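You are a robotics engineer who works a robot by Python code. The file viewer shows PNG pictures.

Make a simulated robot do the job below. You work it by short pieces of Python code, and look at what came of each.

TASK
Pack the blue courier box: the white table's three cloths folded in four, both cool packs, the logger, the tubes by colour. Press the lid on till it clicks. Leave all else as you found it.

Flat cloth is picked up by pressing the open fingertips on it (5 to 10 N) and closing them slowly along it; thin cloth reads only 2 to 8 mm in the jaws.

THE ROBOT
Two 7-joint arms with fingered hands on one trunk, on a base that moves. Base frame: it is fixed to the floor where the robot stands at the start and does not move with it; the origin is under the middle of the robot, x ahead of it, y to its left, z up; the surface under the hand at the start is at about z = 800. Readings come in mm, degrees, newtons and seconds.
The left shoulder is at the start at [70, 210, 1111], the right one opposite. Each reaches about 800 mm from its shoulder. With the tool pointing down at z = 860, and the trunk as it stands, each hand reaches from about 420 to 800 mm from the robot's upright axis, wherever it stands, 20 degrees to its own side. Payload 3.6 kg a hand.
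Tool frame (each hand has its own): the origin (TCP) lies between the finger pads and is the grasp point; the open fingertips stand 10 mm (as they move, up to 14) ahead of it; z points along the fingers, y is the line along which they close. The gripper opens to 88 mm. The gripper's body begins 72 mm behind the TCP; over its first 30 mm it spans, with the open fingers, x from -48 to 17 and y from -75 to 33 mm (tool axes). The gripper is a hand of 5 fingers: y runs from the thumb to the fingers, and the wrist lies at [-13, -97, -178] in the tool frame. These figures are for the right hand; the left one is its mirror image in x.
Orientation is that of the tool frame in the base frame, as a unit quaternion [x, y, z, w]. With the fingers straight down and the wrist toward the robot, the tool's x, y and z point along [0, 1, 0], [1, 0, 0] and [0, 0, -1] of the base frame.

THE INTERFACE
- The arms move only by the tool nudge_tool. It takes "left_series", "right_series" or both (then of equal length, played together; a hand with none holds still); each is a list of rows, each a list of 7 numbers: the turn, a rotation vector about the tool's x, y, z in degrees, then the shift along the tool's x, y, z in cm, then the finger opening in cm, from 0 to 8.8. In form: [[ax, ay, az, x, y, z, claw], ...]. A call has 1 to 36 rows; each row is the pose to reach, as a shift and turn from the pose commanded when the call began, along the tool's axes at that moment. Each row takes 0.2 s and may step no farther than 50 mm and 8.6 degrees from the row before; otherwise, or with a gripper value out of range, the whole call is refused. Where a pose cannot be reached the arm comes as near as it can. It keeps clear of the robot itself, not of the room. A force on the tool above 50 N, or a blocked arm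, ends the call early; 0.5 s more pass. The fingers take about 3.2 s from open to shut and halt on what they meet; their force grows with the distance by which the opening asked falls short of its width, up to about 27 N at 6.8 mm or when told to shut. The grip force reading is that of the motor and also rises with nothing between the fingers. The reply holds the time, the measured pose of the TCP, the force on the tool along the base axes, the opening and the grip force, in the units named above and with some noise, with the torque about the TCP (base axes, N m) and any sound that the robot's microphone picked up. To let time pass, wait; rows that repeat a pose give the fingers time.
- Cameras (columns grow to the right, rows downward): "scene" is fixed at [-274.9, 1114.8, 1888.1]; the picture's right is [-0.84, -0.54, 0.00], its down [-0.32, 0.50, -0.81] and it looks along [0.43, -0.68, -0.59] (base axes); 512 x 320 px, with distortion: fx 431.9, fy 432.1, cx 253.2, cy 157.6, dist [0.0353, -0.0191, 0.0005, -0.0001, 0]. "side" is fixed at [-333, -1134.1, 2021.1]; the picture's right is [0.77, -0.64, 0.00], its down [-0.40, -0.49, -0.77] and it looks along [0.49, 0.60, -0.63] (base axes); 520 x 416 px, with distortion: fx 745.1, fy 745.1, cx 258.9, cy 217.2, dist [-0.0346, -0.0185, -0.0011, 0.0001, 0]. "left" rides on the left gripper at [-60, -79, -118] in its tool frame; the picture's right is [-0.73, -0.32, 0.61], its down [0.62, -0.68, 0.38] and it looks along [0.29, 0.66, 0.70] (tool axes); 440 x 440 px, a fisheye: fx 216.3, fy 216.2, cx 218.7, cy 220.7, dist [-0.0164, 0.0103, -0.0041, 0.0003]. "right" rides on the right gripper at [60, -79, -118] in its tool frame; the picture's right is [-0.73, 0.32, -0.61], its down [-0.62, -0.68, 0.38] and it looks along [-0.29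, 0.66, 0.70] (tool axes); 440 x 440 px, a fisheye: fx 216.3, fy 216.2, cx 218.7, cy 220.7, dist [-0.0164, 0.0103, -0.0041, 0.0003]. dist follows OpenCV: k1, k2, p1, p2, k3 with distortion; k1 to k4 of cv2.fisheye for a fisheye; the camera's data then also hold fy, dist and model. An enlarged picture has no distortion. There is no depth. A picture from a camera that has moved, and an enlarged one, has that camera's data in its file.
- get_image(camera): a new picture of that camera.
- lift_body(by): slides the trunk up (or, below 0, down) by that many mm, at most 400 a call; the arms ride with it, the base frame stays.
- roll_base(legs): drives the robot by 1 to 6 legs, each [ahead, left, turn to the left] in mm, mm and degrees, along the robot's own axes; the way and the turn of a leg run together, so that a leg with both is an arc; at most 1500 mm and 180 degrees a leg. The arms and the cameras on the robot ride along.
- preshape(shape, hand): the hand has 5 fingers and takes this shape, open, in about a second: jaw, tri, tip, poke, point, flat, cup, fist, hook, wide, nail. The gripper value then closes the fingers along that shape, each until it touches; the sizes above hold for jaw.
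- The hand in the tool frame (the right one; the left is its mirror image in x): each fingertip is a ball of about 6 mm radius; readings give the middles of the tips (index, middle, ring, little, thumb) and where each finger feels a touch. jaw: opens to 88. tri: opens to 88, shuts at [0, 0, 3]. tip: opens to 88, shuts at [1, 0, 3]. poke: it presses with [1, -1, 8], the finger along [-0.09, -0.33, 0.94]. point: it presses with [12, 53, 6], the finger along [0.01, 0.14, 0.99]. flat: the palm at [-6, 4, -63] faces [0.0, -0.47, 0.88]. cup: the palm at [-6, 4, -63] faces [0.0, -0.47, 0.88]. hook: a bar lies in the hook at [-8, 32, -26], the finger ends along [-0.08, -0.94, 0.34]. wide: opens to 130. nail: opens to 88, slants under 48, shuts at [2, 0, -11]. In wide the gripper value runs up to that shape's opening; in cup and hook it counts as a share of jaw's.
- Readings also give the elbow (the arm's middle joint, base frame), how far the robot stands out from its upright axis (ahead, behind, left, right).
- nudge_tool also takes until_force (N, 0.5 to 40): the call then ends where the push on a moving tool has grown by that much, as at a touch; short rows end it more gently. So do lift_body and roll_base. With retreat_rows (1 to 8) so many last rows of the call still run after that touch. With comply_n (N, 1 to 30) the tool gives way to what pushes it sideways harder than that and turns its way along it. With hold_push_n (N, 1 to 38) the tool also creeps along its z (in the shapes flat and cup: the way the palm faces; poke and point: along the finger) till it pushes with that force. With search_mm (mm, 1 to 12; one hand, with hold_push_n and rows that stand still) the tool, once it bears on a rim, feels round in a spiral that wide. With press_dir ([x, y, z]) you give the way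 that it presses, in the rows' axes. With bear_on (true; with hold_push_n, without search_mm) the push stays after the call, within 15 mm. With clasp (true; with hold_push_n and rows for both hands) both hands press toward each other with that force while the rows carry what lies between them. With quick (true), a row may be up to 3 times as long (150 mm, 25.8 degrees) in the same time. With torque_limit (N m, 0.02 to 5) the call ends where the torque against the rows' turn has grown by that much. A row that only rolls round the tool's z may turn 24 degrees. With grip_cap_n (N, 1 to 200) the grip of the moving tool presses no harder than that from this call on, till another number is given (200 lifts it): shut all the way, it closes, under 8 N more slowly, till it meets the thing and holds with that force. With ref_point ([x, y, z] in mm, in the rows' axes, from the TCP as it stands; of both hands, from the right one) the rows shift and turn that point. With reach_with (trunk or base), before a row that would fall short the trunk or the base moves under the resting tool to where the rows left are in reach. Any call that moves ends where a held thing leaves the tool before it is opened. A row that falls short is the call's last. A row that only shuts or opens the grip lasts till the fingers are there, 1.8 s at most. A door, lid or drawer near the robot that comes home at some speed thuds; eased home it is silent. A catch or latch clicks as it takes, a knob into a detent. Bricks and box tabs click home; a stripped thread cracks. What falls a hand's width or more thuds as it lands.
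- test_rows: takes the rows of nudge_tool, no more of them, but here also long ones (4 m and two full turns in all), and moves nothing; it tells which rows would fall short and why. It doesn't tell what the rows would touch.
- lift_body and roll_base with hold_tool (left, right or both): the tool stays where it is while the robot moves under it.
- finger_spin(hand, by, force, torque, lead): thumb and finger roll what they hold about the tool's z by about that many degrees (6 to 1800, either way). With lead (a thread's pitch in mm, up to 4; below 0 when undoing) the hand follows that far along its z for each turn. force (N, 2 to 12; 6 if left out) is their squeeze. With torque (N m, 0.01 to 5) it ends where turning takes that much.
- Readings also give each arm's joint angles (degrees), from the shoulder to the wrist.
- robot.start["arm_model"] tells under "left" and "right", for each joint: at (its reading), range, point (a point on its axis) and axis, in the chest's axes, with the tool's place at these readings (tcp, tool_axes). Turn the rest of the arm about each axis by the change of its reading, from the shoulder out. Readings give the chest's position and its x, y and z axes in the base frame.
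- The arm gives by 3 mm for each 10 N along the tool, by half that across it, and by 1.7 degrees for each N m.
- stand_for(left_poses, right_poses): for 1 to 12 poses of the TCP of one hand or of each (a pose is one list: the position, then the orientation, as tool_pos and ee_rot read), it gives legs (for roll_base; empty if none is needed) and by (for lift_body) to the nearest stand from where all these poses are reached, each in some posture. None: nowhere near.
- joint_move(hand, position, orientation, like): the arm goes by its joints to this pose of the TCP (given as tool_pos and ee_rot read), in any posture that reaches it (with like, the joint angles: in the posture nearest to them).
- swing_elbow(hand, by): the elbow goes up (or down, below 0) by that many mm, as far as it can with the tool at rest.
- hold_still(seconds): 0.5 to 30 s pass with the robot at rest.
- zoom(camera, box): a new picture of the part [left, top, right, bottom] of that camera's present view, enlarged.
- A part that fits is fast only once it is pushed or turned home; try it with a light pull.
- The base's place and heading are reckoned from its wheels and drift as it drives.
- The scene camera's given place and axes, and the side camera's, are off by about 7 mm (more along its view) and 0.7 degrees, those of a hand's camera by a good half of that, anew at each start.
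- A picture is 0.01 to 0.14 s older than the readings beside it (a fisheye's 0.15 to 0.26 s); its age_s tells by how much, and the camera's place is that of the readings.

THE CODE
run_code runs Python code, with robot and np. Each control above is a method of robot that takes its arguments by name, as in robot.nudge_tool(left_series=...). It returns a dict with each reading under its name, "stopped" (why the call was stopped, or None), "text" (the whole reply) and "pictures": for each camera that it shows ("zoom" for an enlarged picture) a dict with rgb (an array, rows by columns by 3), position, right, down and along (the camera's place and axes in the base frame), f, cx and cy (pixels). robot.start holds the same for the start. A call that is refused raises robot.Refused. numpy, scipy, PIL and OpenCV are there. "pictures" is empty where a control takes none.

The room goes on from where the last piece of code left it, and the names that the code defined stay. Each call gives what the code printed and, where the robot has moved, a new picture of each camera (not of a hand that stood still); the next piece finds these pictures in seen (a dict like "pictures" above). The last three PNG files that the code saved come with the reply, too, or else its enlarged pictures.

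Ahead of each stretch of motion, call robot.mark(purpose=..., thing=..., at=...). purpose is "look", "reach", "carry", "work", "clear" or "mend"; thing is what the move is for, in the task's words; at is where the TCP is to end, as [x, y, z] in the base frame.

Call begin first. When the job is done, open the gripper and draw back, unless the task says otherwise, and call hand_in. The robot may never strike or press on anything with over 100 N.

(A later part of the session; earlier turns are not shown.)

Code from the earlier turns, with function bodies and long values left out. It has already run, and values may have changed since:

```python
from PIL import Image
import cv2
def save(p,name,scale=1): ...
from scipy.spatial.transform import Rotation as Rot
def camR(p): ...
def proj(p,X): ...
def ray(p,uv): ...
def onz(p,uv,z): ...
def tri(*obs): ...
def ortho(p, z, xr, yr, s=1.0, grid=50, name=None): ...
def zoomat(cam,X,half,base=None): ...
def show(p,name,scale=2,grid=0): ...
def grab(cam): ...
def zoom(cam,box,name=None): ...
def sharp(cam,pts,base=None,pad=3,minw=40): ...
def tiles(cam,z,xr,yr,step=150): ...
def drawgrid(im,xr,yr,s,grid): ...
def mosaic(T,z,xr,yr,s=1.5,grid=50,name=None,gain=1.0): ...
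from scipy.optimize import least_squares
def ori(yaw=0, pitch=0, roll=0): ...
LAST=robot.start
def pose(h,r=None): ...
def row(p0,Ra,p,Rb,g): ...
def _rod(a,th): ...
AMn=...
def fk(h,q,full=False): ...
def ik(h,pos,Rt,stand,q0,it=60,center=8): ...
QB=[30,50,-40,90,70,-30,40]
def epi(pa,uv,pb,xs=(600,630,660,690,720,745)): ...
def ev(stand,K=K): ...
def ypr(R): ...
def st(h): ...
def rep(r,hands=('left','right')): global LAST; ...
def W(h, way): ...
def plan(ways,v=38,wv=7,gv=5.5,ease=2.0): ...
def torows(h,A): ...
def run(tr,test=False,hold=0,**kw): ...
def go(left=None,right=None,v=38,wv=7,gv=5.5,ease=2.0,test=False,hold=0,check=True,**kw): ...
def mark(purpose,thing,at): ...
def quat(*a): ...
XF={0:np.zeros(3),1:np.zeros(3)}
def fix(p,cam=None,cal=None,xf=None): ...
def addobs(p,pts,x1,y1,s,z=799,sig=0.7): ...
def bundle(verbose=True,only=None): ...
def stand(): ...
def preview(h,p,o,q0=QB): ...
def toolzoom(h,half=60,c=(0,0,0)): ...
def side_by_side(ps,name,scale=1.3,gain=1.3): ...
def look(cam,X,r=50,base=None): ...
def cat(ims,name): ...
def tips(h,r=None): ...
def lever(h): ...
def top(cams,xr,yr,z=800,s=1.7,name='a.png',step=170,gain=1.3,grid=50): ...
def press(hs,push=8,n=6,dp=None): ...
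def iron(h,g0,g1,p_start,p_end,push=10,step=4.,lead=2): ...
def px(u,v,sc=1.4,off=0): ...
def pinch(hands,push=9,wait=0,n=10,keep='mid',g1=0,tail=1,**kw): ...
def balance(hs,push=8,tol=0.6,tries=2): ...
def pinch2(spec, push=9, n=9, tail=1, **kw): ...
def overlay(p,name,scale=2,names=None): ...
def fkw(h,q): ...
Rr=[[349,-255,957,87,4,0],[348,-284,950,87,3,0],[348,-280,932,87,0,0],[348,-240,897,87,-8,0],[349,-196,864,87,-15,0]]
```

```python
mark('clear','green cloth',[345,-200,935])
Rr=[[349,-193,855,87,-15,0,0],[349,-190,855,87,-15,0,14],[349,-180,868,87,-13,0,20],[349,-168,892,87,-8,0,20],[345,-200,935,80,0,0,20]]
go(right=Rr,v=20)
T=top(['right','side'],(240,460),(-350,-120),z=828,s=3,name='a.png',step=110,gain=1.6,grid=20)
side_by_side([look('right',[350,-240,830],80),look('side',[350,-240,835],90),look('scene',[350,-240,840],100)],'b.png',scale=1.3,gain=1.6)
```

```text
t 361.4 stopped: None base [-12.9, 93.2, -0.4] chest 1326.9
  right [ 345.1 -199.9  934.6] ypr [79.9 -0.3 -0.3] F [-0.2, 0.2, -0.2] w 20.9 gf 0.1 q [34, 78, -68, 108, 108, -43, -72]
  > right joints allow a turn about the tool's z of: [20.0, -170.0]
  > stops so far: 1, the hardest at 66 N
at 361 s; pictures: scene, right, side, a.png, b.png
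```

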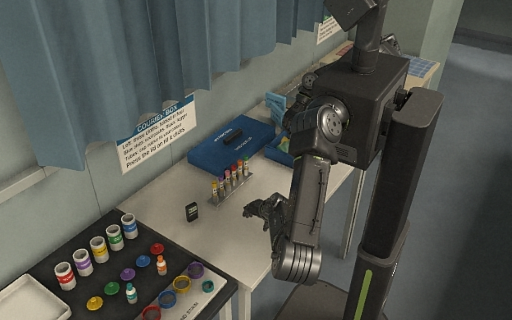

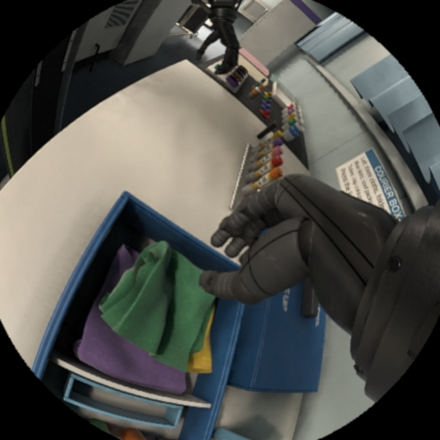

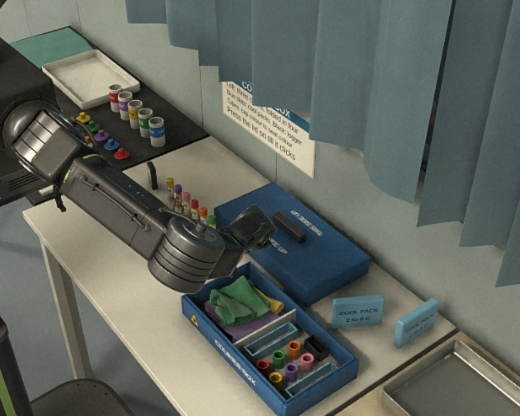

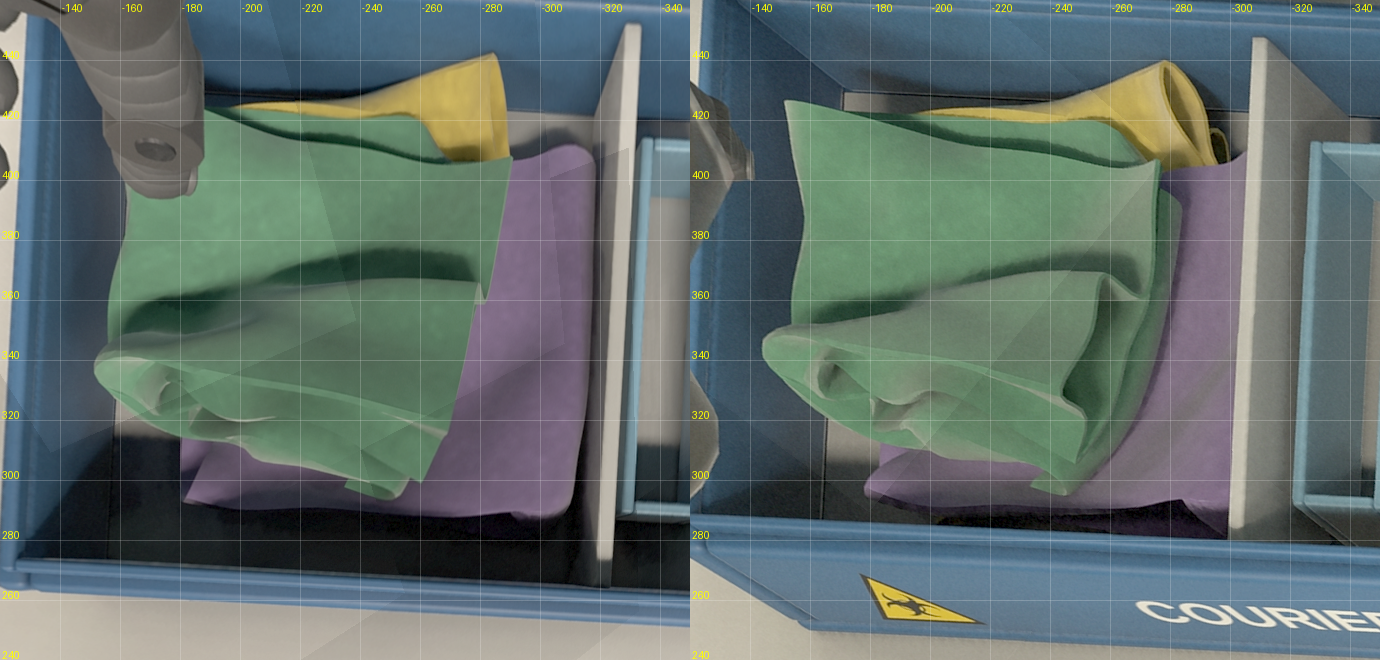

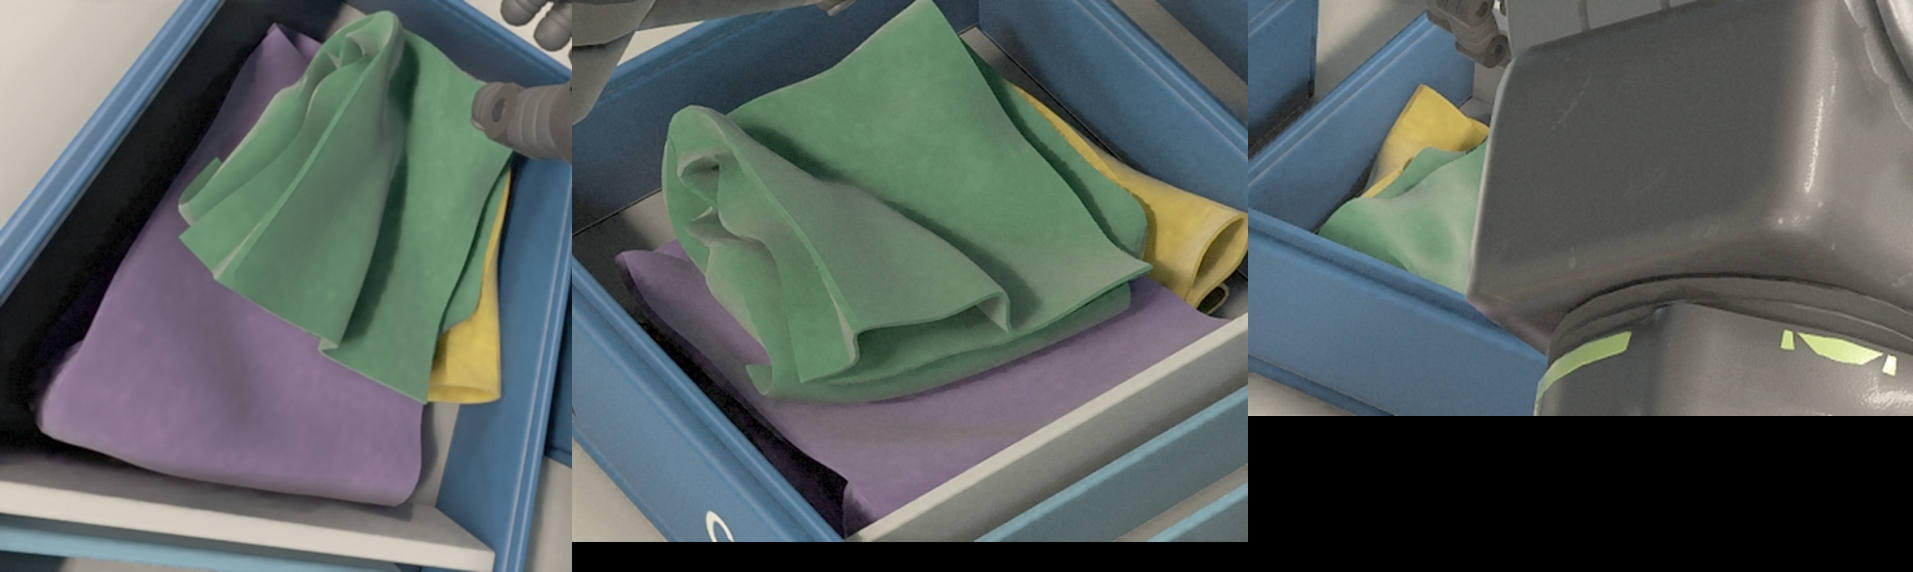

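```python
pr=look('right',[350,-240,830],80); ps=look('side',[350,-240,835],90)
def P(a,b): return tri((pr,px(*a,1.3)),(ps,px(*b,1.3,572)))
print('peak',P((385,12),(690,106)))
print('corner',P((428,403),(1152,267)))
print('step',P((320,341),(1003,290)))
print('near end',P((214,277),(856,332)))
print('near end2',P((180,237),(803,382)))
print('bottom near',P((215,158),(748,365)))
```

```text
peak (array([ 325.8, -171.7,  862.2]), [1.6, 1.6])
corner (array([ 396.6, -288.5,  845.5]), [1.0, 1.0])
step (array([ 349.5, -278.2,  857.1]), [2.3, 2.3])
near end (array([ 308.9, -268.6,  862.4]), [0.5, 0.5])
near end2 (array([ 297.4, -260.8,  844.8]), [0.2, 0.2])
bottom near (array([ 297.4, -235.5,  830.4]), [0.1, 0.1])
at 361 s; pictures: 1811_zoom.png, 1813_zoom.png
```

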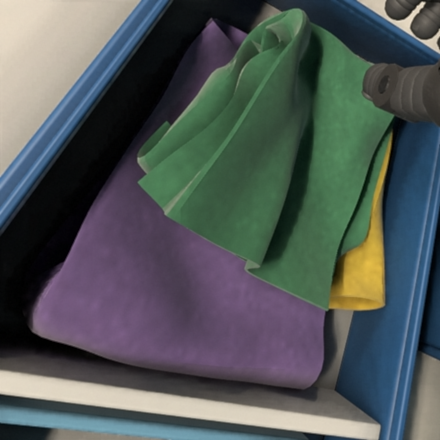

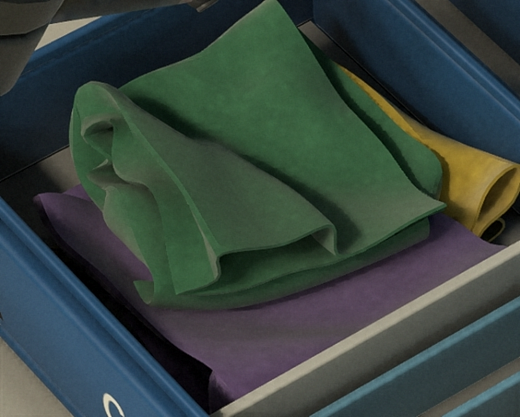

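```python
mark('work','green cloth',[316,-224,842])
Rr=[[366,-222,895,86,0,0,48],[372,-224,864,87,0,0,60],[362,-224,854,87,0,0,60],[322,-224,852,87,0,0,60],[316,-224,838,87,0,0,60]]
go(right=Rr,v=20)
print(LAST['right_contact_force'])
mark('clear','green cloth',[335,-235,930])
go(right=[[318,-226,880,85,0,0,58],[335,-235,930,76,2,0,56]],v=26)
T=top(['right','side'],(240,460),(-350,-120),z=835,s=3,name='a.png',step=110,gain=1.6,grid=20)
pr=look('right',[350,-240,830],80); ps=look('side',[350,-240,835],90)
side_by_side([pr,ps],'b.png',scale=1.3,gain=1.6)
```

```text
t 364.6 stopped: None base [-12.9, 93.2, -0.4] chest 1326.4
  right [ 315.2 -223.4  838.5] ypr [86.9  0.1  0.2] F [0.1, 0.1, -0.1] w 60.2 gf 0.1 q [26, 70, -71, 92, 116, -42, -96]
  > right joints allow a turn about the tool's z of: [30.0, -170.0]
  > stops so far: 1, the hardest at 66 N
[0.1, 0.1, -0.1]
t 366.4 stopped: None base [-12.9, 93.2, -0.4] chest 1326.4
  right [ 335.2 -235.   929.5] ypr [76.2  2.2  0. ] F [-0.8, 0.5, -0.6] w 56.6 gf 0.1 q [29, 82, -66, 104, 120, -40, -84]
  > right joints allow a turn about the tool's z of: [20.0, -160.0]
  > stops so far: 1, the hardest at 66 N
at 366 s; pictures: scene, right, side, a.png, b.png
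```

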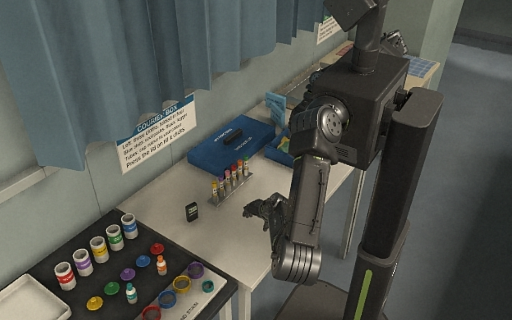

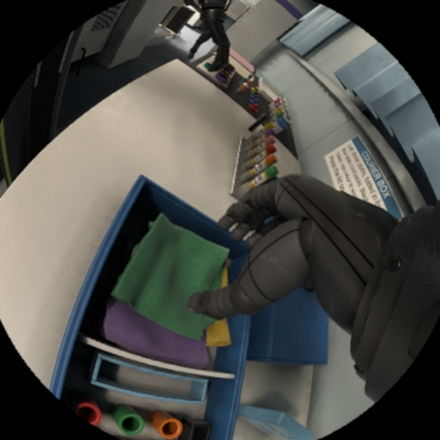

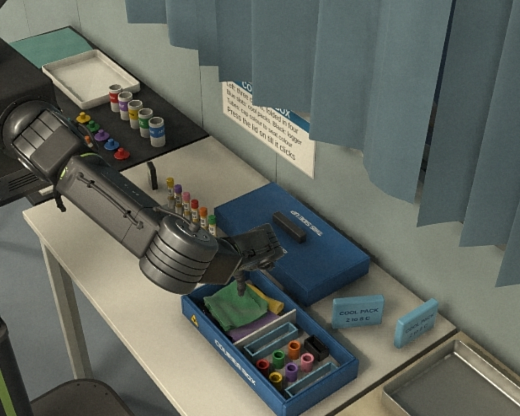

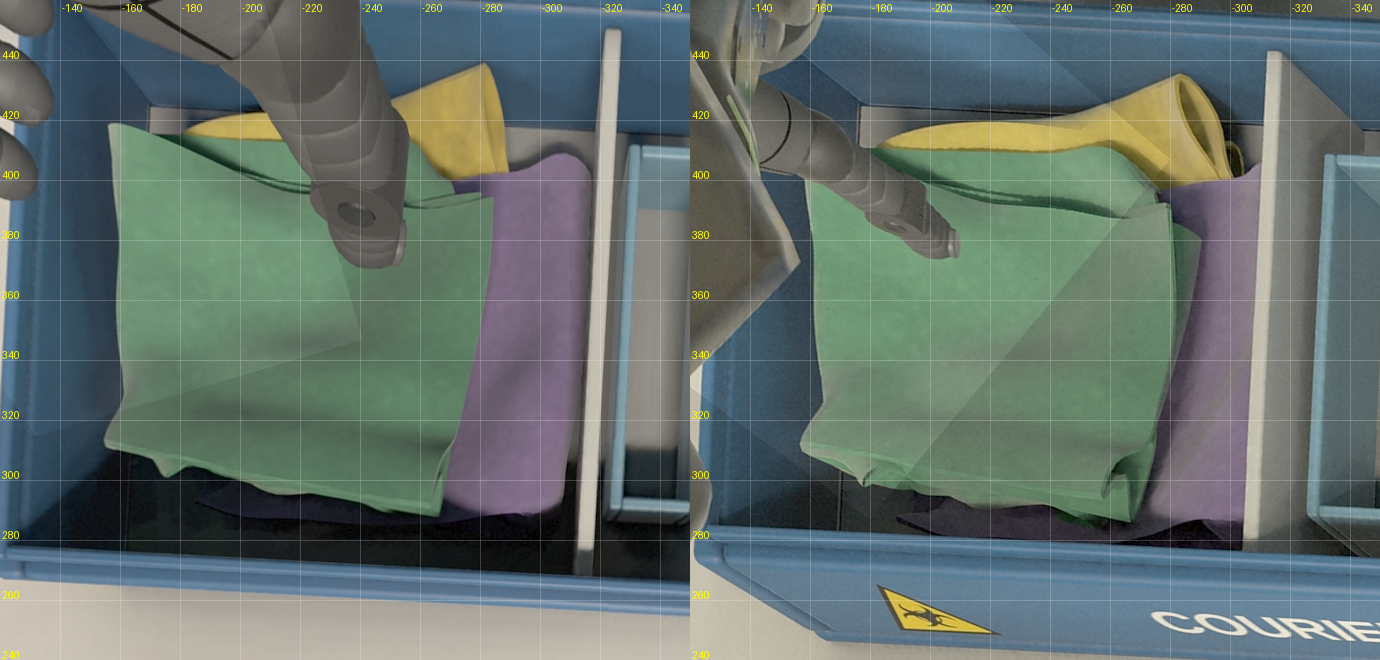

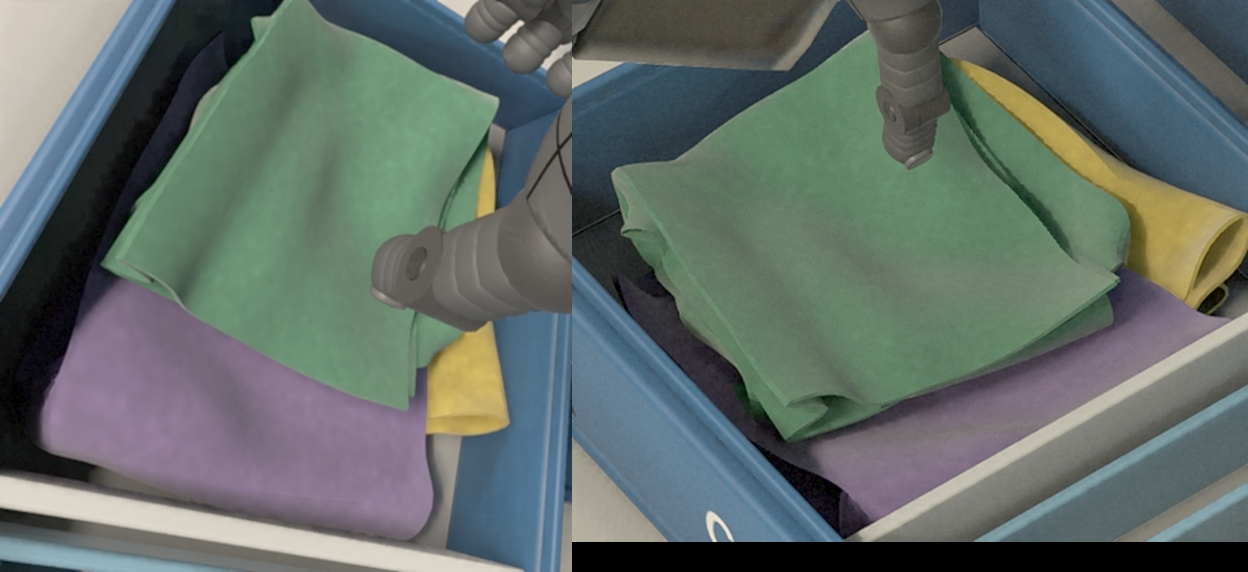

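```python
pk=look('side',[575,-460,840],115); sl=look('side',[350,-420,830],105)
side_by_side([pk,sl],'a.png',scale=1.8,gain=1.3)
pk2=look('scene',[575,-460,840],115)
side_by_side([pk2,look('right',[560,-440,840],110),look('left',[560,-440,840],110)],'b.png',scale=1.3,gain=1.3)
```

```text
at 366 s; pictures: a.png, b.png
```

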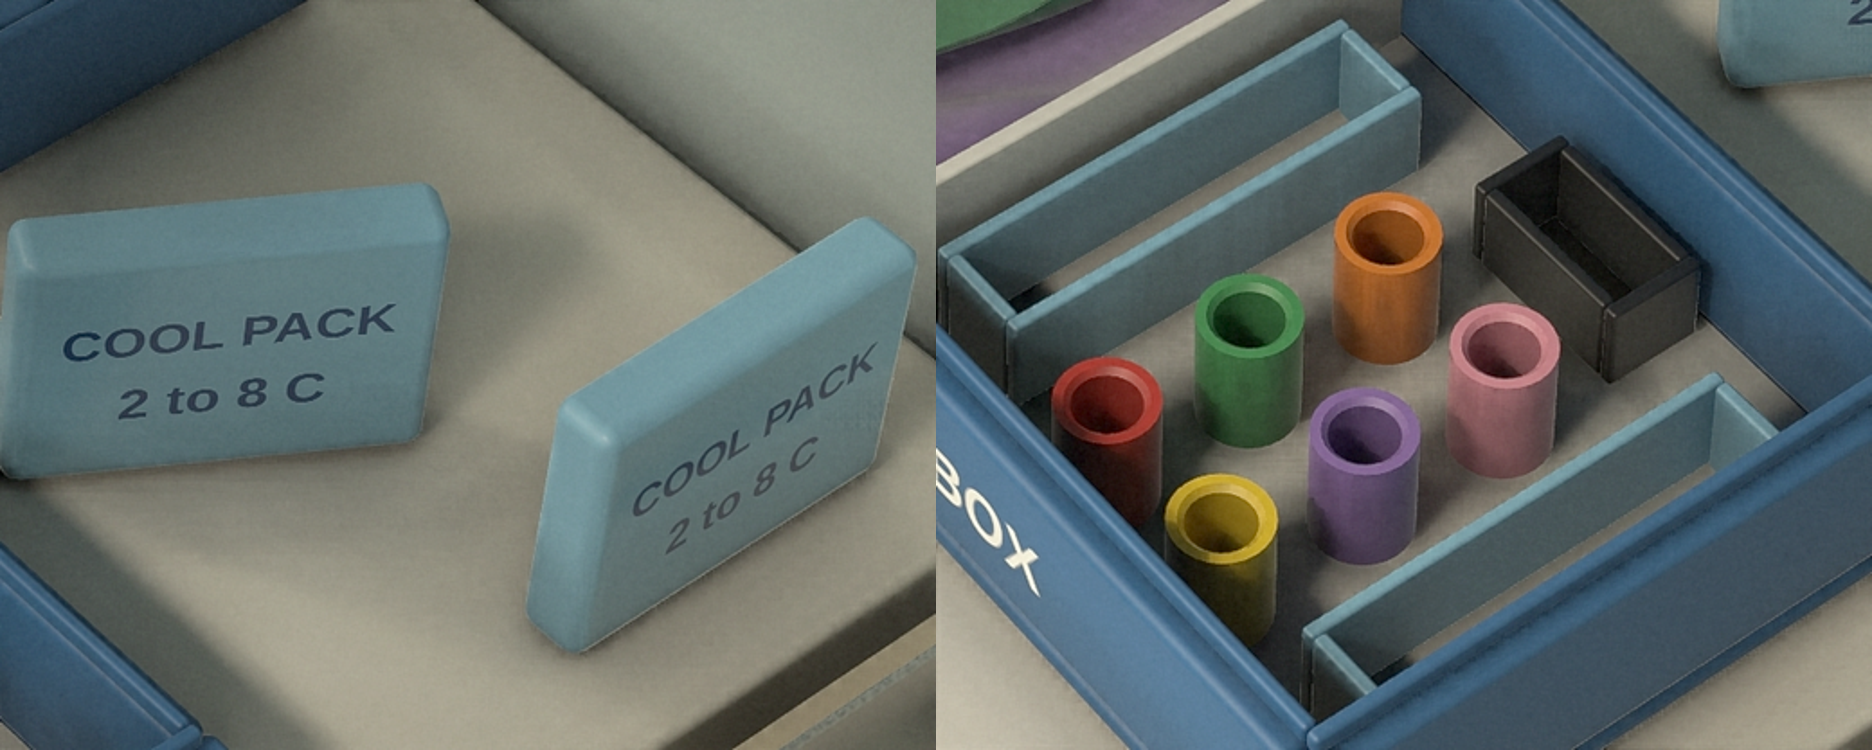

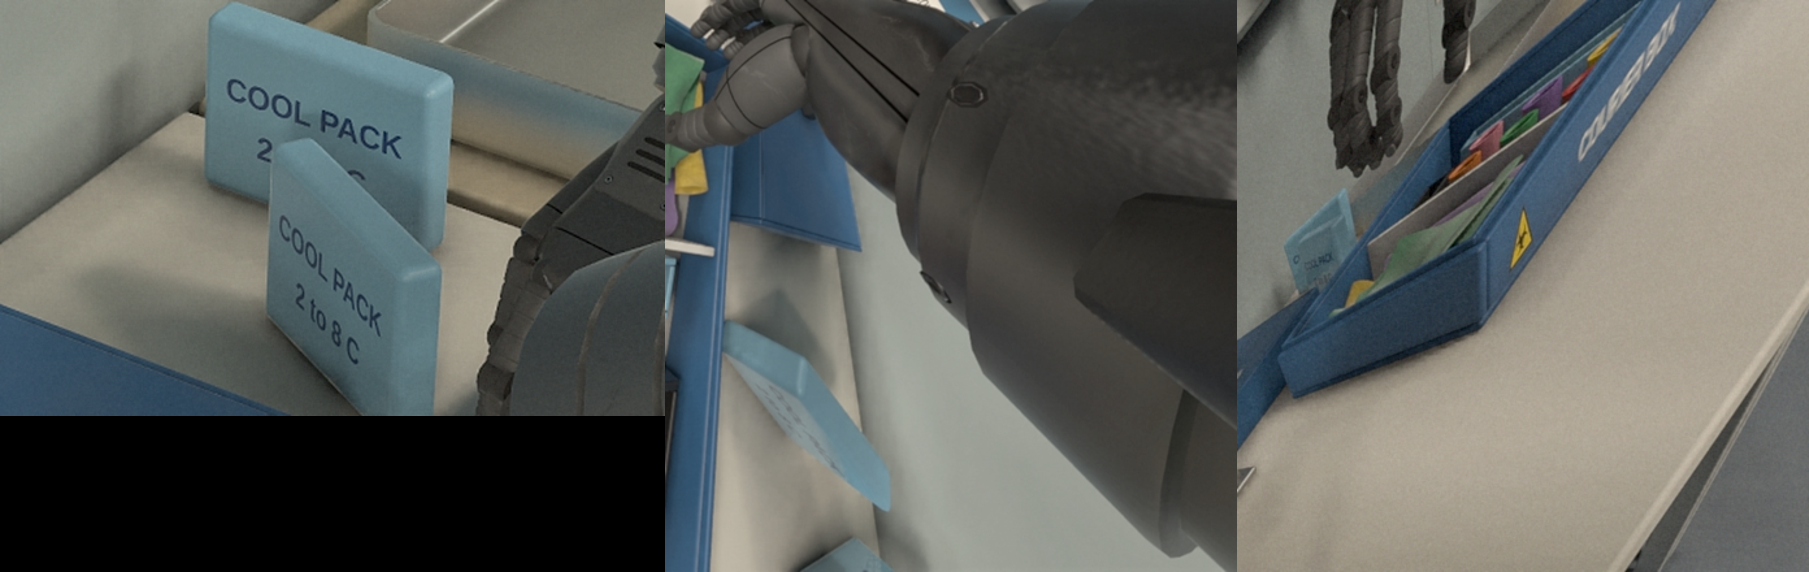

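```python
from PIL import ImageDraw
def boxcorners(c,yaw,dims,R=None):
    R=Rot.from_euler('z',yaw,degrees=True).as_matrix() if R is None else R
    return np.array([np.array(c)+R@(np.array([a,b,d])*np.array(dims)/2) for a in(-1,1) for b in(-1,1) for d in(-1,1)])
EDG=[(0,1),(2,3),(4,5),(6,7),(0,2),(1,3),(4,6),(5,7),(0,4),(1,5),(2,6),(3,7)]
def draw(p,boxes=(),pts=(),uv=(),scale=1.5,gain=1.4,lines=()):
    im=Image.fromarray(np.clip(255*(p['rgb']/255.)**(1/gain),0,255).astype(np.uint8)); im=im.resize((int(im.width*scale),int(im.height*scale)),Image.BICUBIC); d=ImageDraw.Draw(im)
    S=lambda a:(np.array(a)+.5)*scale-.5
    for C in boxes:
        u=S(proj(p,C))
        for i,j in EDG: d.line([tuple(u[i]),tuple(u[j])],fill=(255,0,0),width=1)
    for Ln in lines:
        u=S(proj(p,np.array(Ln,float))); d.line([tuple(a) for a in u],fill=(255,0,255),width=1)
    if len(pts):
        for u in S(proj(p,np.array(pts,float))): d.ellipse([u[0]-2,u[1]-2,u[0]+2,u[1]+2],outline=(255,255,0))
    for u in uv:
        u=S(u); d.point(tuple(u),fill=(0,255,0)); d.ellipse([u[0]-1,u[1]-1,u[0]+1,u[1]+1],fill=(0,255,0))
    return im
def raydist(p,uvs,c,R,half):
    # min distance from rays to a box (signed approx)
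    out=[]
    for uv in uvs:
        o,d=ray(p,uv); o2=R.T@(o-c); d2=R.T@d; t0=-o2@d2
        t=t0+np.linspace(-90,90,181); X=o2+t[:,None]*d2; q=abs(X)-half
        sd=np.linalg.norm(np.maximum(q,0),axis=1)+np.minimum(q.max(1),0); out.append(sd.min())
    return np.array(out)
def blue(p,th=12,lum=70):
    a=cv2.GaussianBlur(p['rgb'].astype(np.float32),(0,0),1.2)
    return ((a[...,2]-a[...,0]>th)&(a[...,1]>lum)&(a[...,2]-a[...,1]<22)).astype(np.uint8)
s1=look('side',[540,-405,838],75); s2=look('side',[615,-512,838],75); c1=look('scene',[570,-450,838],100)
ims=[]
CT={}
for n,p in (('s1',s1),('s2',s2),('c1',c1)):
    m=blue(p); m=cv2.morphologyEx(m,cv2.MORPH_CLOSE,np.ones((7,7),np.uint8)); m=cv2.morphologyEx(m,cv2.MORPH_OPEN,np.ones((9,9),np.uint8))
    cs,_=cv2.findContours(m,cv2.RETR_EXTERNAL,cv2.CHAIN_APPROX_NONE); c=max(cs,key=cv2.contourArea)[:,0,:].astype(float)[::14]
    CT[n]=c; ims.append(draw(p,uv=c,scale=1.2))
cat(ims,'a.png')
```

```text
at 366 s; pictures: a.png
```

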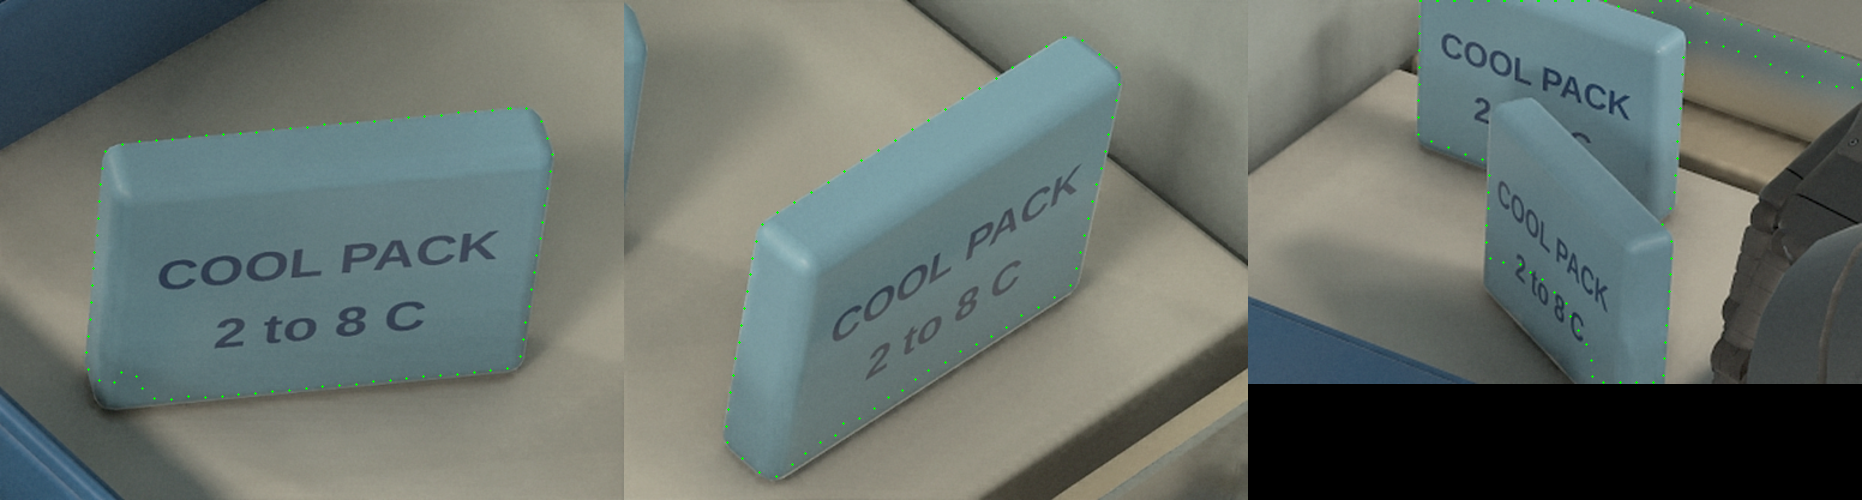

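```python
f=lambda L,off:[px(u,v,1.2,off) for u,v in L]
E=[(0,s1,f([(150,140),(300,126),(480,111),(100,190),(88,340),(548,190),(530,330),(150,406),(300,393),(480,376),(541,120),(110,147),(98,401),(518,370)],0)),
   (1,s2,f([(810,192),(900,138),(1030,58),(752,265),(730,400),(1112,120),(1086,255),(830,448),(950,371),(1050,306),(1100,50),(748,466)],624)),
   (0,c1,f([(1490,140),(1486,250),(1570,135),(1640,203),(1672,270),(1668,360),(1505,320),(1545,360)],1248)),
   (1,c1,f([(1420,30),(1419,120),(1560,-6+6),(1640,14),(1684,70),(1677,180),(1440,158),(1470,170)],1248))]
E[3][2].pop(2)
def resP(v):
    L,Tk,H,r=v[6:10]; out=[]
    for k,p,uv in E:
        x,y,a=v[3*k:3*k+3]; R=Rot.from_euler('z',a,degrees=True).as_matrix()
        out+=list(raydist(p,uv,np.array([x,y,799+H/2]),R,np.array([L,Tk,H])/2-r)-r)
    return np.r_[out,(r-3.5)*1]
s=least_squares(resP,[540,-405,-35,615,-512,-3,105,20,75,3.5],loss='soft_l1',diff_step=1e-4,x_scale=1.0); v=s.x; print(v.round(2),np.abs(s.fun).max(),s.fun.round(1))
PK=[(v[0],v[1],v[2]),(v[3],v[4],v[5])]; PD=v[6:9]
B=[boxcorners([x,y,799+PD[2]/2],a,PD) for x,y,a in PK]
cat([draw(p,B,scale=1.2) for p in (s1,s2,c1)],'a.png')
```

```text
[ 538.4 -408.8  -32.5  609.2 -513.3   -3.   108.8   19.1   79.7    3.2] 2.0120249471469966 [ 0.1  0.1 -0.4  0.2 -0.1  0.   0.8 -0.7 -0.3 -0.1 -0.  -0.3 -0.6 -0.
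  0.2 -0.2 -0.4 -0.  -0.3 -0.1  0.6 -0.4 -0.2 -0.2  0.8 -0.2 -0.6 -0.7
 -0.2 -0.1  0.4  0.9  2.   1.5 -0.2 -0.8  0.2  0.2  0.2  1.4  1.9 -0.3]
at 366 s; pictures: a.png
```

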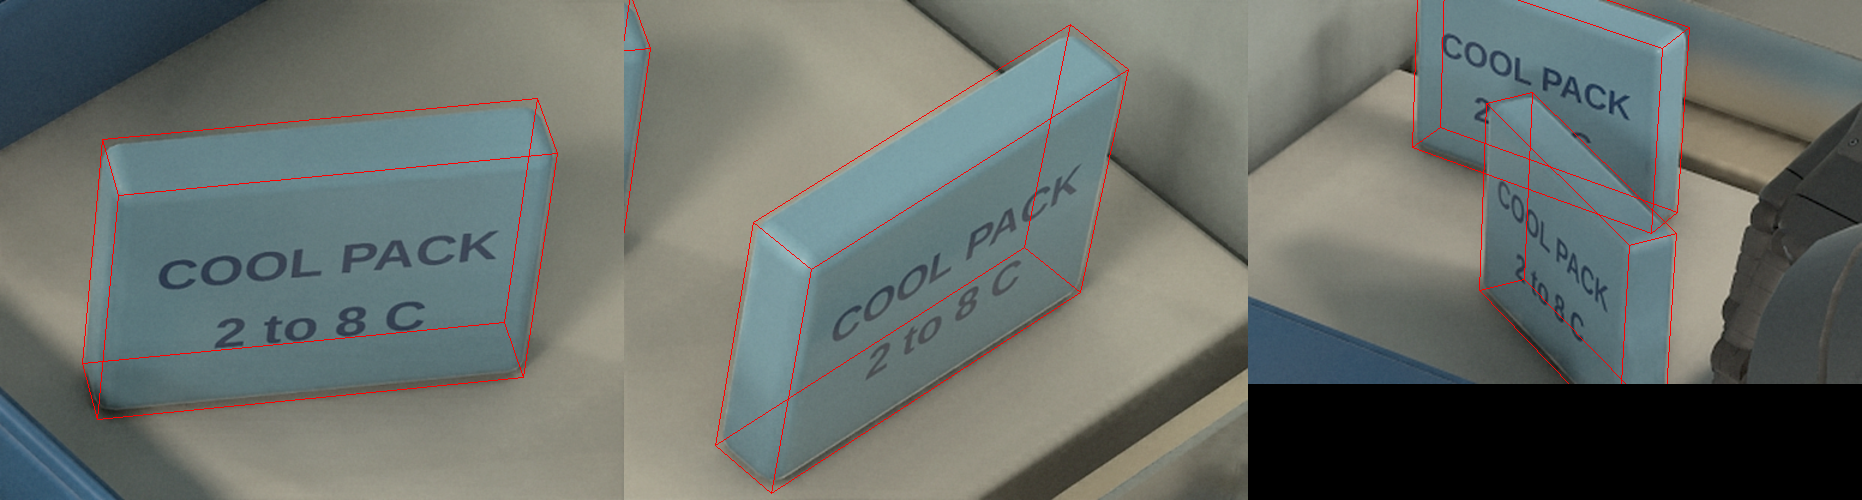

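```python
T=top(['right','side'],(240,460),(-530,-310),z=833,s=4,name='a.png',step=75,gain=1.4,grid=20)
```

```text
at 366 s; pictures: a.png
```

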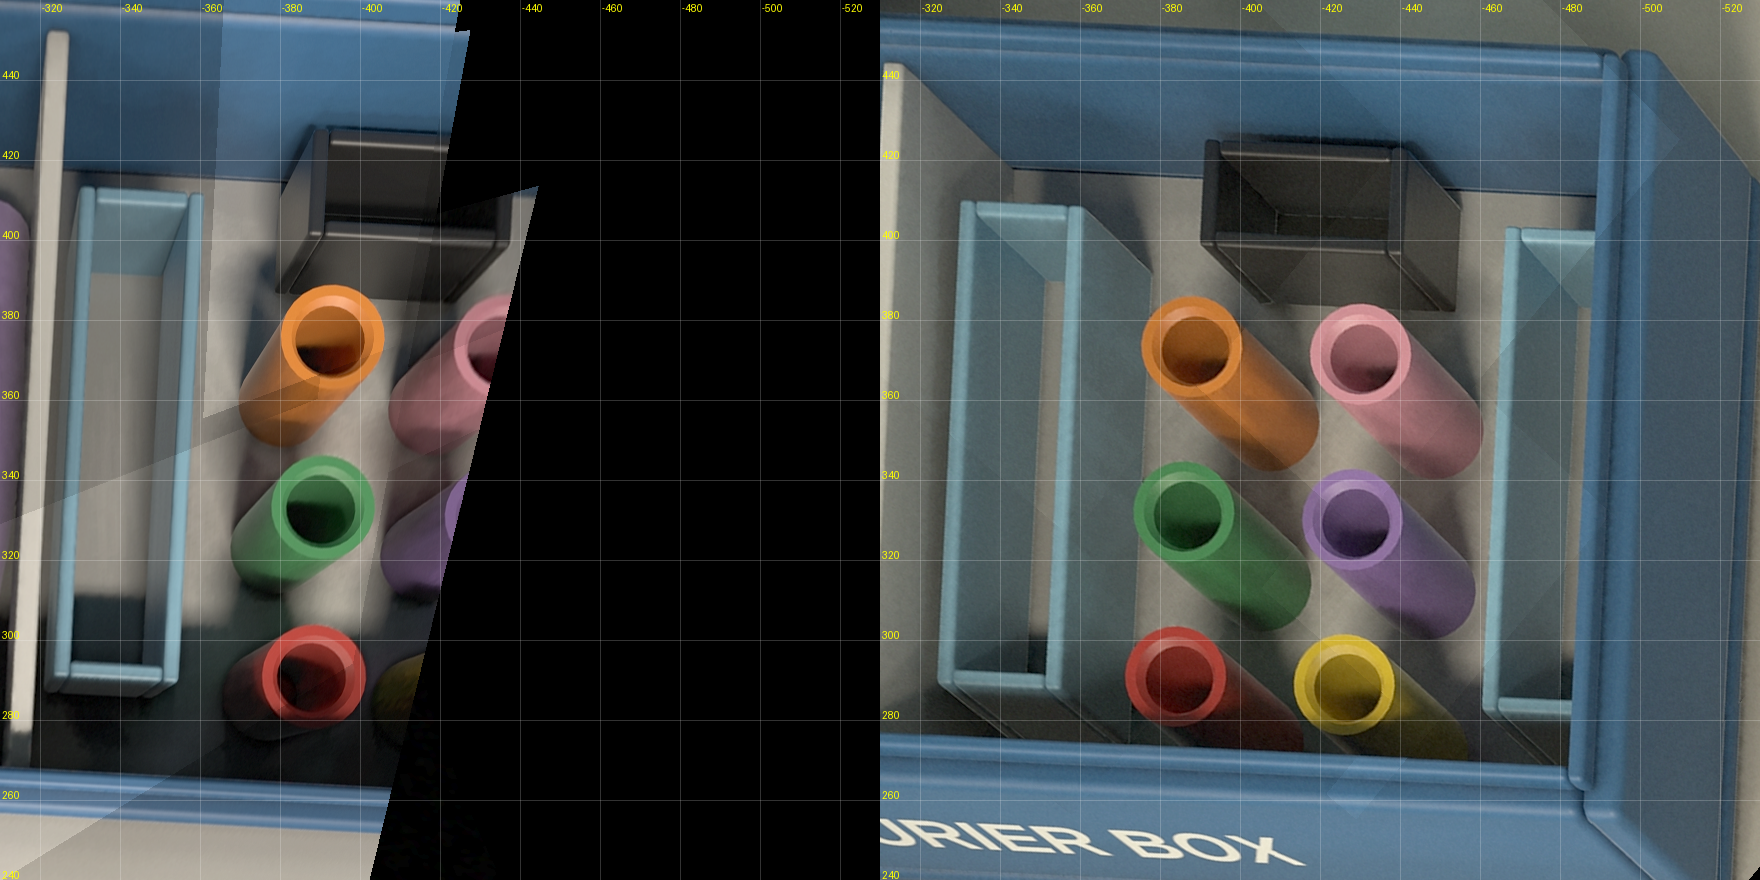

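```python
def mtri(T,obs,x1,y1,s,z):
    A=np.zeros((3,3)); b=np.zeros(3); rs=[]
    for c,(u,v) in obs:
        o=fix(T[c][0])['position']; X=np.array([x1-v/s,y1-u/s,z]); d=(X-o)/np.linalg.norm(X-o); M=np.eye(3)-np.outer(d,d); A+=M; b+=M@o; rs.append((o,M))
    X=np.linalg.solve(A,b); return X.round(1),[round(float(np.linalg.norm(M@(X-o))),1) for o,M in rs]
def monz(T,c,uv,x1,y1,s,z,z2):
    o=fix(T[c][0])['position']; X=np.array([x1-uv[1]/s,y1-uv[0]/s,z]); d=X-o; return (o+d*(z2-o[2])/d[2]).round(1)
M=lambda a,b: mtri(T,[('right',a),('side',(b[0]-880,b[1]))],460,-310,4,833)
for n,a,b in [('A far-left in',(95,205),(975,214)),('A far-right in',(188,209),(1068,219)),('A near-left in',(71,663),(954,672)),('A near-right in',(163,667),(1046,676)),
   ('sO',(332.5,337.5),(1191.5,345.5)),('sG',(323,507.5),(1184,511)),('sR',(314,677),(1175.5,676.5)),('div',(58,32),(894,64)),('K near-left out',(309,236),(1202,244)),('K far-left out',(316,127),(1206,140))]:
    print(n,M(a,b))
```

```text
A far-left in (array([ 407.2, -333.7,  833.6]), [0.9, 0.9])
A far-right in (array([ 406.2, -356.8,  833.4]), [1.0, 1.0])
A near-left in (array([ 293.8, -327.6,  831.3]), [0.9, 0.9])
A near-right in (array([ 292.7, -350.7,  831.5]), [0.9, 0.9])
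sO (array([ 371.7, -390.7,  838. ]), [0.9, 0.9])
sG (array([ 330.7, -388.7,  837.3]), [0.8, 0.8])
sR (array([ 289.4, -386.5,  837.1]), [0.7, 0.7])
div (array([ 435.4, -323.2,  848.5]), [1.5, 1.5])
K near-left out (array([ 401.9, -388.3,  830.1]), [0.9, 0.9])
K far-left out (array([ 427.9, -389.6,  831.1]), [1.5, 1.5])
at 366 s; pictures: none, as the robot has not moved
```

```python
T2=top(['side','scene'],(450,800),(-750,50),z=1140,s=1.15,name='a.png',step=400,gain=1.4,grid=50)
print(AMn['right'].keys()); 
q=LAST['right_joint angles']; t,R,ax,pt=fk('right',q,True); print(pt.round(), t.round())
```

```text
dict_keys(['ax', 'pt', 'at', 'tcp', 'Rt', 'rg'])
[[  67. -142.    0.]
 [  67. -210.    0.]
 [  73. -302.  -11.]
 [ 111. -510.  -55.]
 [ 189. -503. -113.]
 [ 338. -430. -221.]
 [ 346. -397. -264.]] [ 351. -327. -395.]
at 366 s; pictures: a.png
```

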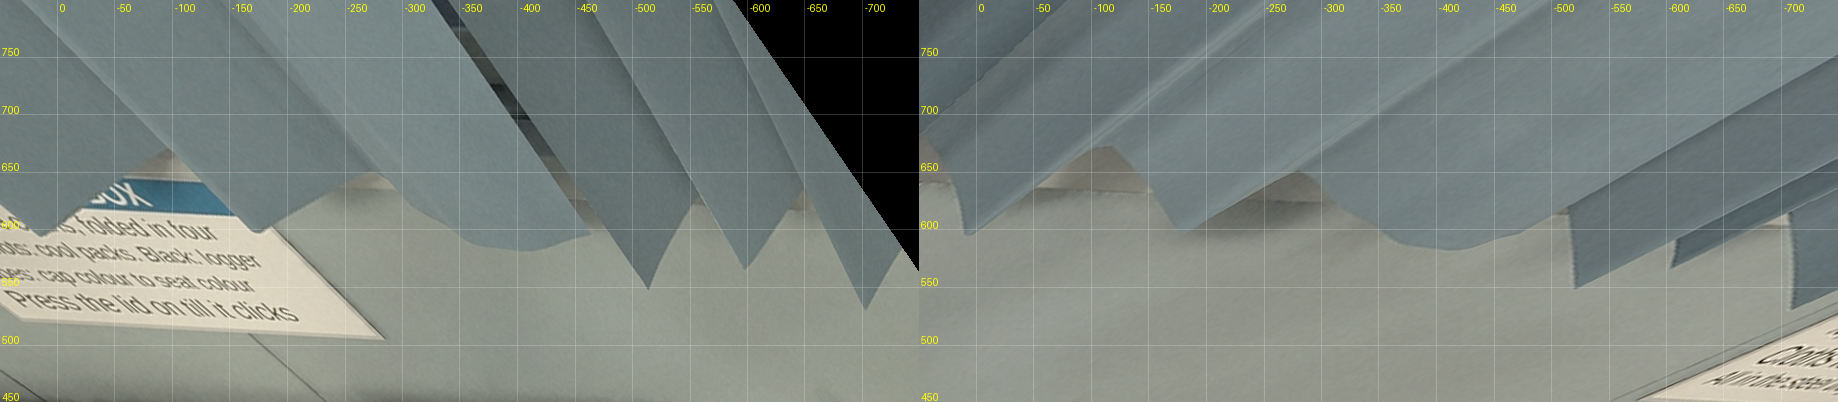

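```python
print(ori(87,0,15).round(2), ori(0,0,15).round(2))
def best(h,p,opts,sd):
    b=None
    for o in opts:
        q,e,m,el=ik(h,p,ori(*o),sd,QB,it=40)
        sc=(min(m,q[3]-25) if e<2 else -e)
        if b is None or sc>b[0]: b=(sc,o,q,el)
    return b
sg=np.sign(ori(87,0,15)[0,2]); print('roll sign for tool z toward +x at yaw 87',sg)
KEY=[('P1','right',(538,-409,866),[(57.5,0,r*sg) for r in (0,15)]),('P2','right',(609,-513,866),[(87,0,r*sg) for r in (15,25)]),
 ('SA','right',(350,-342,869),[(87,0,r*sg) for r in (15,)]),('SB','right',(343,-478,869),[(87,0,r*sg) for r in (15,)]),('SBh','right',(343,-478,935),[(87,0,15*sg)]),
 ('Lg','left',(477,301,858),[(-17,0,r) for r in (-25,0,25)]),('LK','left',(413,-415,866),[(-3,0,r) for r in (-25,0,25)]),
 ('RLg','right',(477,301,858),[(-17,0,r) for r in (-25,0,25)]+[(73,0,0)]),
 ('tY','right',(462,187,885),[(y,0,0) for y in (0,30,60,87)]),('tYh','right',(462,187,935),[(y,0,0) for y in (0,30,60,87)]),('sY','right',(287,-428,940),[(y,0,0) for y in (-3,30,60)]),
 ('LsY','left',(287,-428,890),[(y,0,0) for y in (-45,-70,-93)]),
 ('lid','right',(593,-123,862),[(-3,0,0)]),('on','right',(350,-327,920),[(-3,0,0)])]
print(' '*26+' '.join(f'{k[0]:>4}' for k in KEY))
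for sd in [(x,y,hd,z) for x in (0,70) for y in (-60,-130,-195) for hd in (0,) for z in (1180,1260)]:
    print(f'{str(sd):26}'+' '.join(f'{best(h,p,o,sd)[0]:4.0f}' for n,h,p,o in KEY))
```

```text
[[-1.   0.1 -0.3]
 [ 0.1  1.   0. ]
 [ 0.3  0.  -1. ]] [[ 0.   1.   0. ]
 [ 1.   0.   0.3]
 [ 0.3  0.  -1. ]]
roll sign for tool z toward +x at yaw 87 -1.0
                            P1   P2   SA   SB  SBh   Lg   LK  RLg   tY  tYh   sY  LsY  lid   on
(0, -60, 0, 1180)           34    1   18   18   20   38  -60  -61   12   13   15  -65    8  -25
(0, -60, 0, 1260)           41  -18   27   26   17   45  -65  -80   10   12   21  -53   13    2
(0, -130, 0, 1180)          35   15   11   26   21   46    6 -132  -20  -16    4    5    7  -34
(0, -130, 0, 1260)          43   12   21   35   27   53    5 -127  -29  -19   10    5   12    0
(0, -195, 0, 1180)          33   21    8   17   12   45    2 -200  -71  -80  -14   17    7  -24
(0, -195, 0, 1260)          42   23   18   26   18   51   15 -195  -82  -77    3   18   13    0
(70, -60, 0, 1180)          36   12    7   17   20   35  -46  -50   15   15    8  -55    9  -70
(70, -60, 0, 1260)          46   14   18   14   16   46  -60  -67   14   15   14  -64    5  -31
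(70, -130, 0, 1180)         30   21    0   16   11   33    0 -128    0    1  -16    3   11  -85
(70, -130, 0, 1260)         38   23   11   17   18   43    5 -126   -8    0    2    5    2  -43
(70, -195, 0, 1180)         30   26  -16    6    1   43    1 -170  -71  -62  -51   14   11  -69
(70, -195, 0, 1260)         37   30    8   17    8   46   10 -197  -77  -71  -21   17    1  -29
at 366 s; pictures: none, as the robot has not moved
```

```python
KEY2=[k for k in KEY if k[0] in('P1','P2','SA','SB','SBh','Lg','LK','LsY','lid','on')]+[('LKh','left',(413,-415,935),[(-3,0,r) for r in (-25,0,25)]),('LtY','left',(462,187,886),[(-3,0,0)]),('LtG','left',(453,-3,940),[(-3,0,0)]),
  ('LsP','left',(370,-433,886),[(-93,0,0)]),('LsP6','left',(370,-433,886),[(-60,0,0)]),('LsYh','left',(287,-428,945),[(-93,0,0)]),('LsRh','left',(289,-386,945),[(-93,0,0)]),('Llid','left',(593,-123,862),[(-3,0,0)]),('Lon','left',(350,-327,920),[(-3,0,0)])]
print(' '*26+' '.join(f'{k[0]:>4}' for k in KEY2))
for sd in [(x,y,hd,z) for x,y,hd in ((-15,-197,0),(-50,-197,0),(-30,-175,-12),(-60,-185,-20)) for z in (1220,1270,1320)]:
    print(f'{str(sd):26}'+' '.join(f'{best(h,p,o,sd)[0]:4.0f}' for n,h,p,o in KEY2))
```

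```text
P1   P2   SA   SB  SBh   Lg   LK  LsY  lid   on  LKh  LtY  LtG  LsP LsP6 LsYh LsRh Llid  Lon
(-15, -197, 0, 1220)        37   21   15   23   17   49    9   18   11    0    4   35    8   16   16   18   26   16    7
(-15, -197, 0, 1270)        42   20   22   30   21   54   16   18   16    0    7   41   11   15   16   18   26   21   -7
(-15, -197, 0, 1320)        48   -2   31   38   28   54   14   18    8    1   14   48   15   13   14   19   26   28    3
(-50, -197, 0, 1220)        37   11   22   29   23   48   14   18   14    4    7   36   10   14   16   19   26   20   10
(-50, -197, 0, 1270)        42   -3   29   36   28   53   15   18    1    2   11   41   13   12   15   19   26   26   -9
(-50, -197, 0, 1320)        45  -24   37   41   34   46   13   18  -16    0   16   47   17    9   13   18   26   26    2
(-30, -175, -12, 1220)      35  -12   27   26   22   43    6   27    0    6    9   30    7   27   19   26   25   13    9
(-30, -175, -12, 1270)      39  -23   34   29   25   50   15   28  -13    3    8   36   11   26   22   27   26   18  -10
(-30, -175, -12, 1320)      36  -48   37   31   28   59   20   26  -29    2   12   43   15   23   23   28   28   25    2
(-60, -185, -20, 1220)      30  -51   29   22   19   47    9   27  -58   10   11   34   12   30   19   25   25   16    9
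(-60, -185, -20, 1270)      20  -70   31   25   22   54   14   29  -71    6   10   40   17   33   22   27   26   21    7
(-60, -185, -20, 1320)       0  -95   34   26   24   54   23   33  -84    5   11   47   23   35   28   29   28   27    2
at 366 s; pictures: none, as the robot has not moved
```

```python
mark('reach','cool packs',[333,-525,930])
rep(robot.roll_base(legs=[[0,-288,0]],hold_tool='left'))
rep(robot.lift_body(by=-58,hold_tool='both'))
STAND=3; XF[3]=np.zeros(3)
```

```text
t 369.8 stopped: None base [-16.7, -34.8, -0.2] chest 1326.4
  left [231.2 262.  884.9] ypr [-25.2   8.   -0. ] F [-0.2, 0.7, 0.5] w 57.0 gf 0.0 q [-64, 67, 1, 126, -26, -15, 71]
  right [ 333.  -362.3  929.5] ypr [76.1  2.1 -0.1] F [-0.3, -0.3, -0.6] w 56.6 gf 0.1 q [28, 82, -66, 104, 120, -40, -84]
  > stops so far: 1, the hardest at 66 N
  > cut short: leg 1
t 370.5 stopped: None base [-16.7, -34.7, -0.2] chest 1322.3
  left [231.  261.9 884.9] ypr [-25.2   8.   -0. ] F [-0.3, 0.6, 0.4] w 57.0 gf 0.1 q [-65, 68, 2, 127, -26, -15, 71]
  right [ 333.1 -362.5  929.5] ypr [76.1  2.1 -0.1] F [-0.1, 0.1, -0.5] w 56.6 gf 0.1 q [28, 82, -65, 105, 120, -41, -84]
  > left hand out of reach, approached as far as the arm can: row 1
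  > stops so far: 1, the hardest at 66 N
at 370 s; pictures: scene, right, side
```

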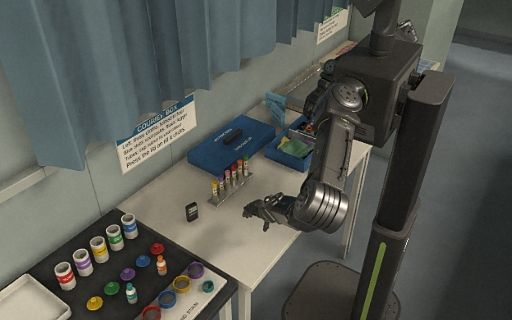

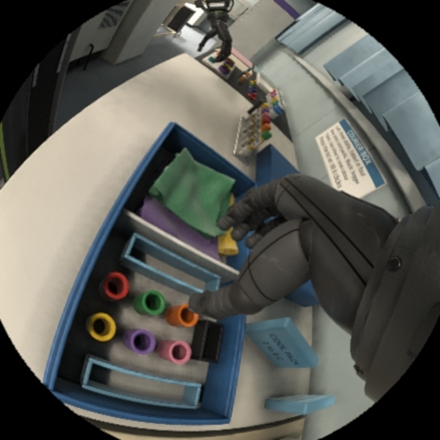

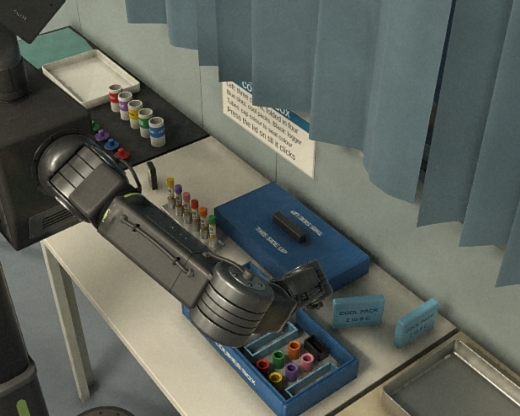

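```python
TA=top(['right','side'],(240,460),(-530,-310),z=833,s=4,name='a.png',step=75,gain=1.4,grid=20)
TB=top(['left','scene'],(420,520),(-30,340),z=895,s=2.5,name='b.png',step=100,gain=1.4,grid=20)
r1=look('right',[538,-409,838],70); r2=look('right',[609,-513,838],70)
cat([draw(p,B,scale=1.4) for p in (r1,r2)],'c.png')
```

```text
at 370 s; pictures: a.png, b.png, c.png
```

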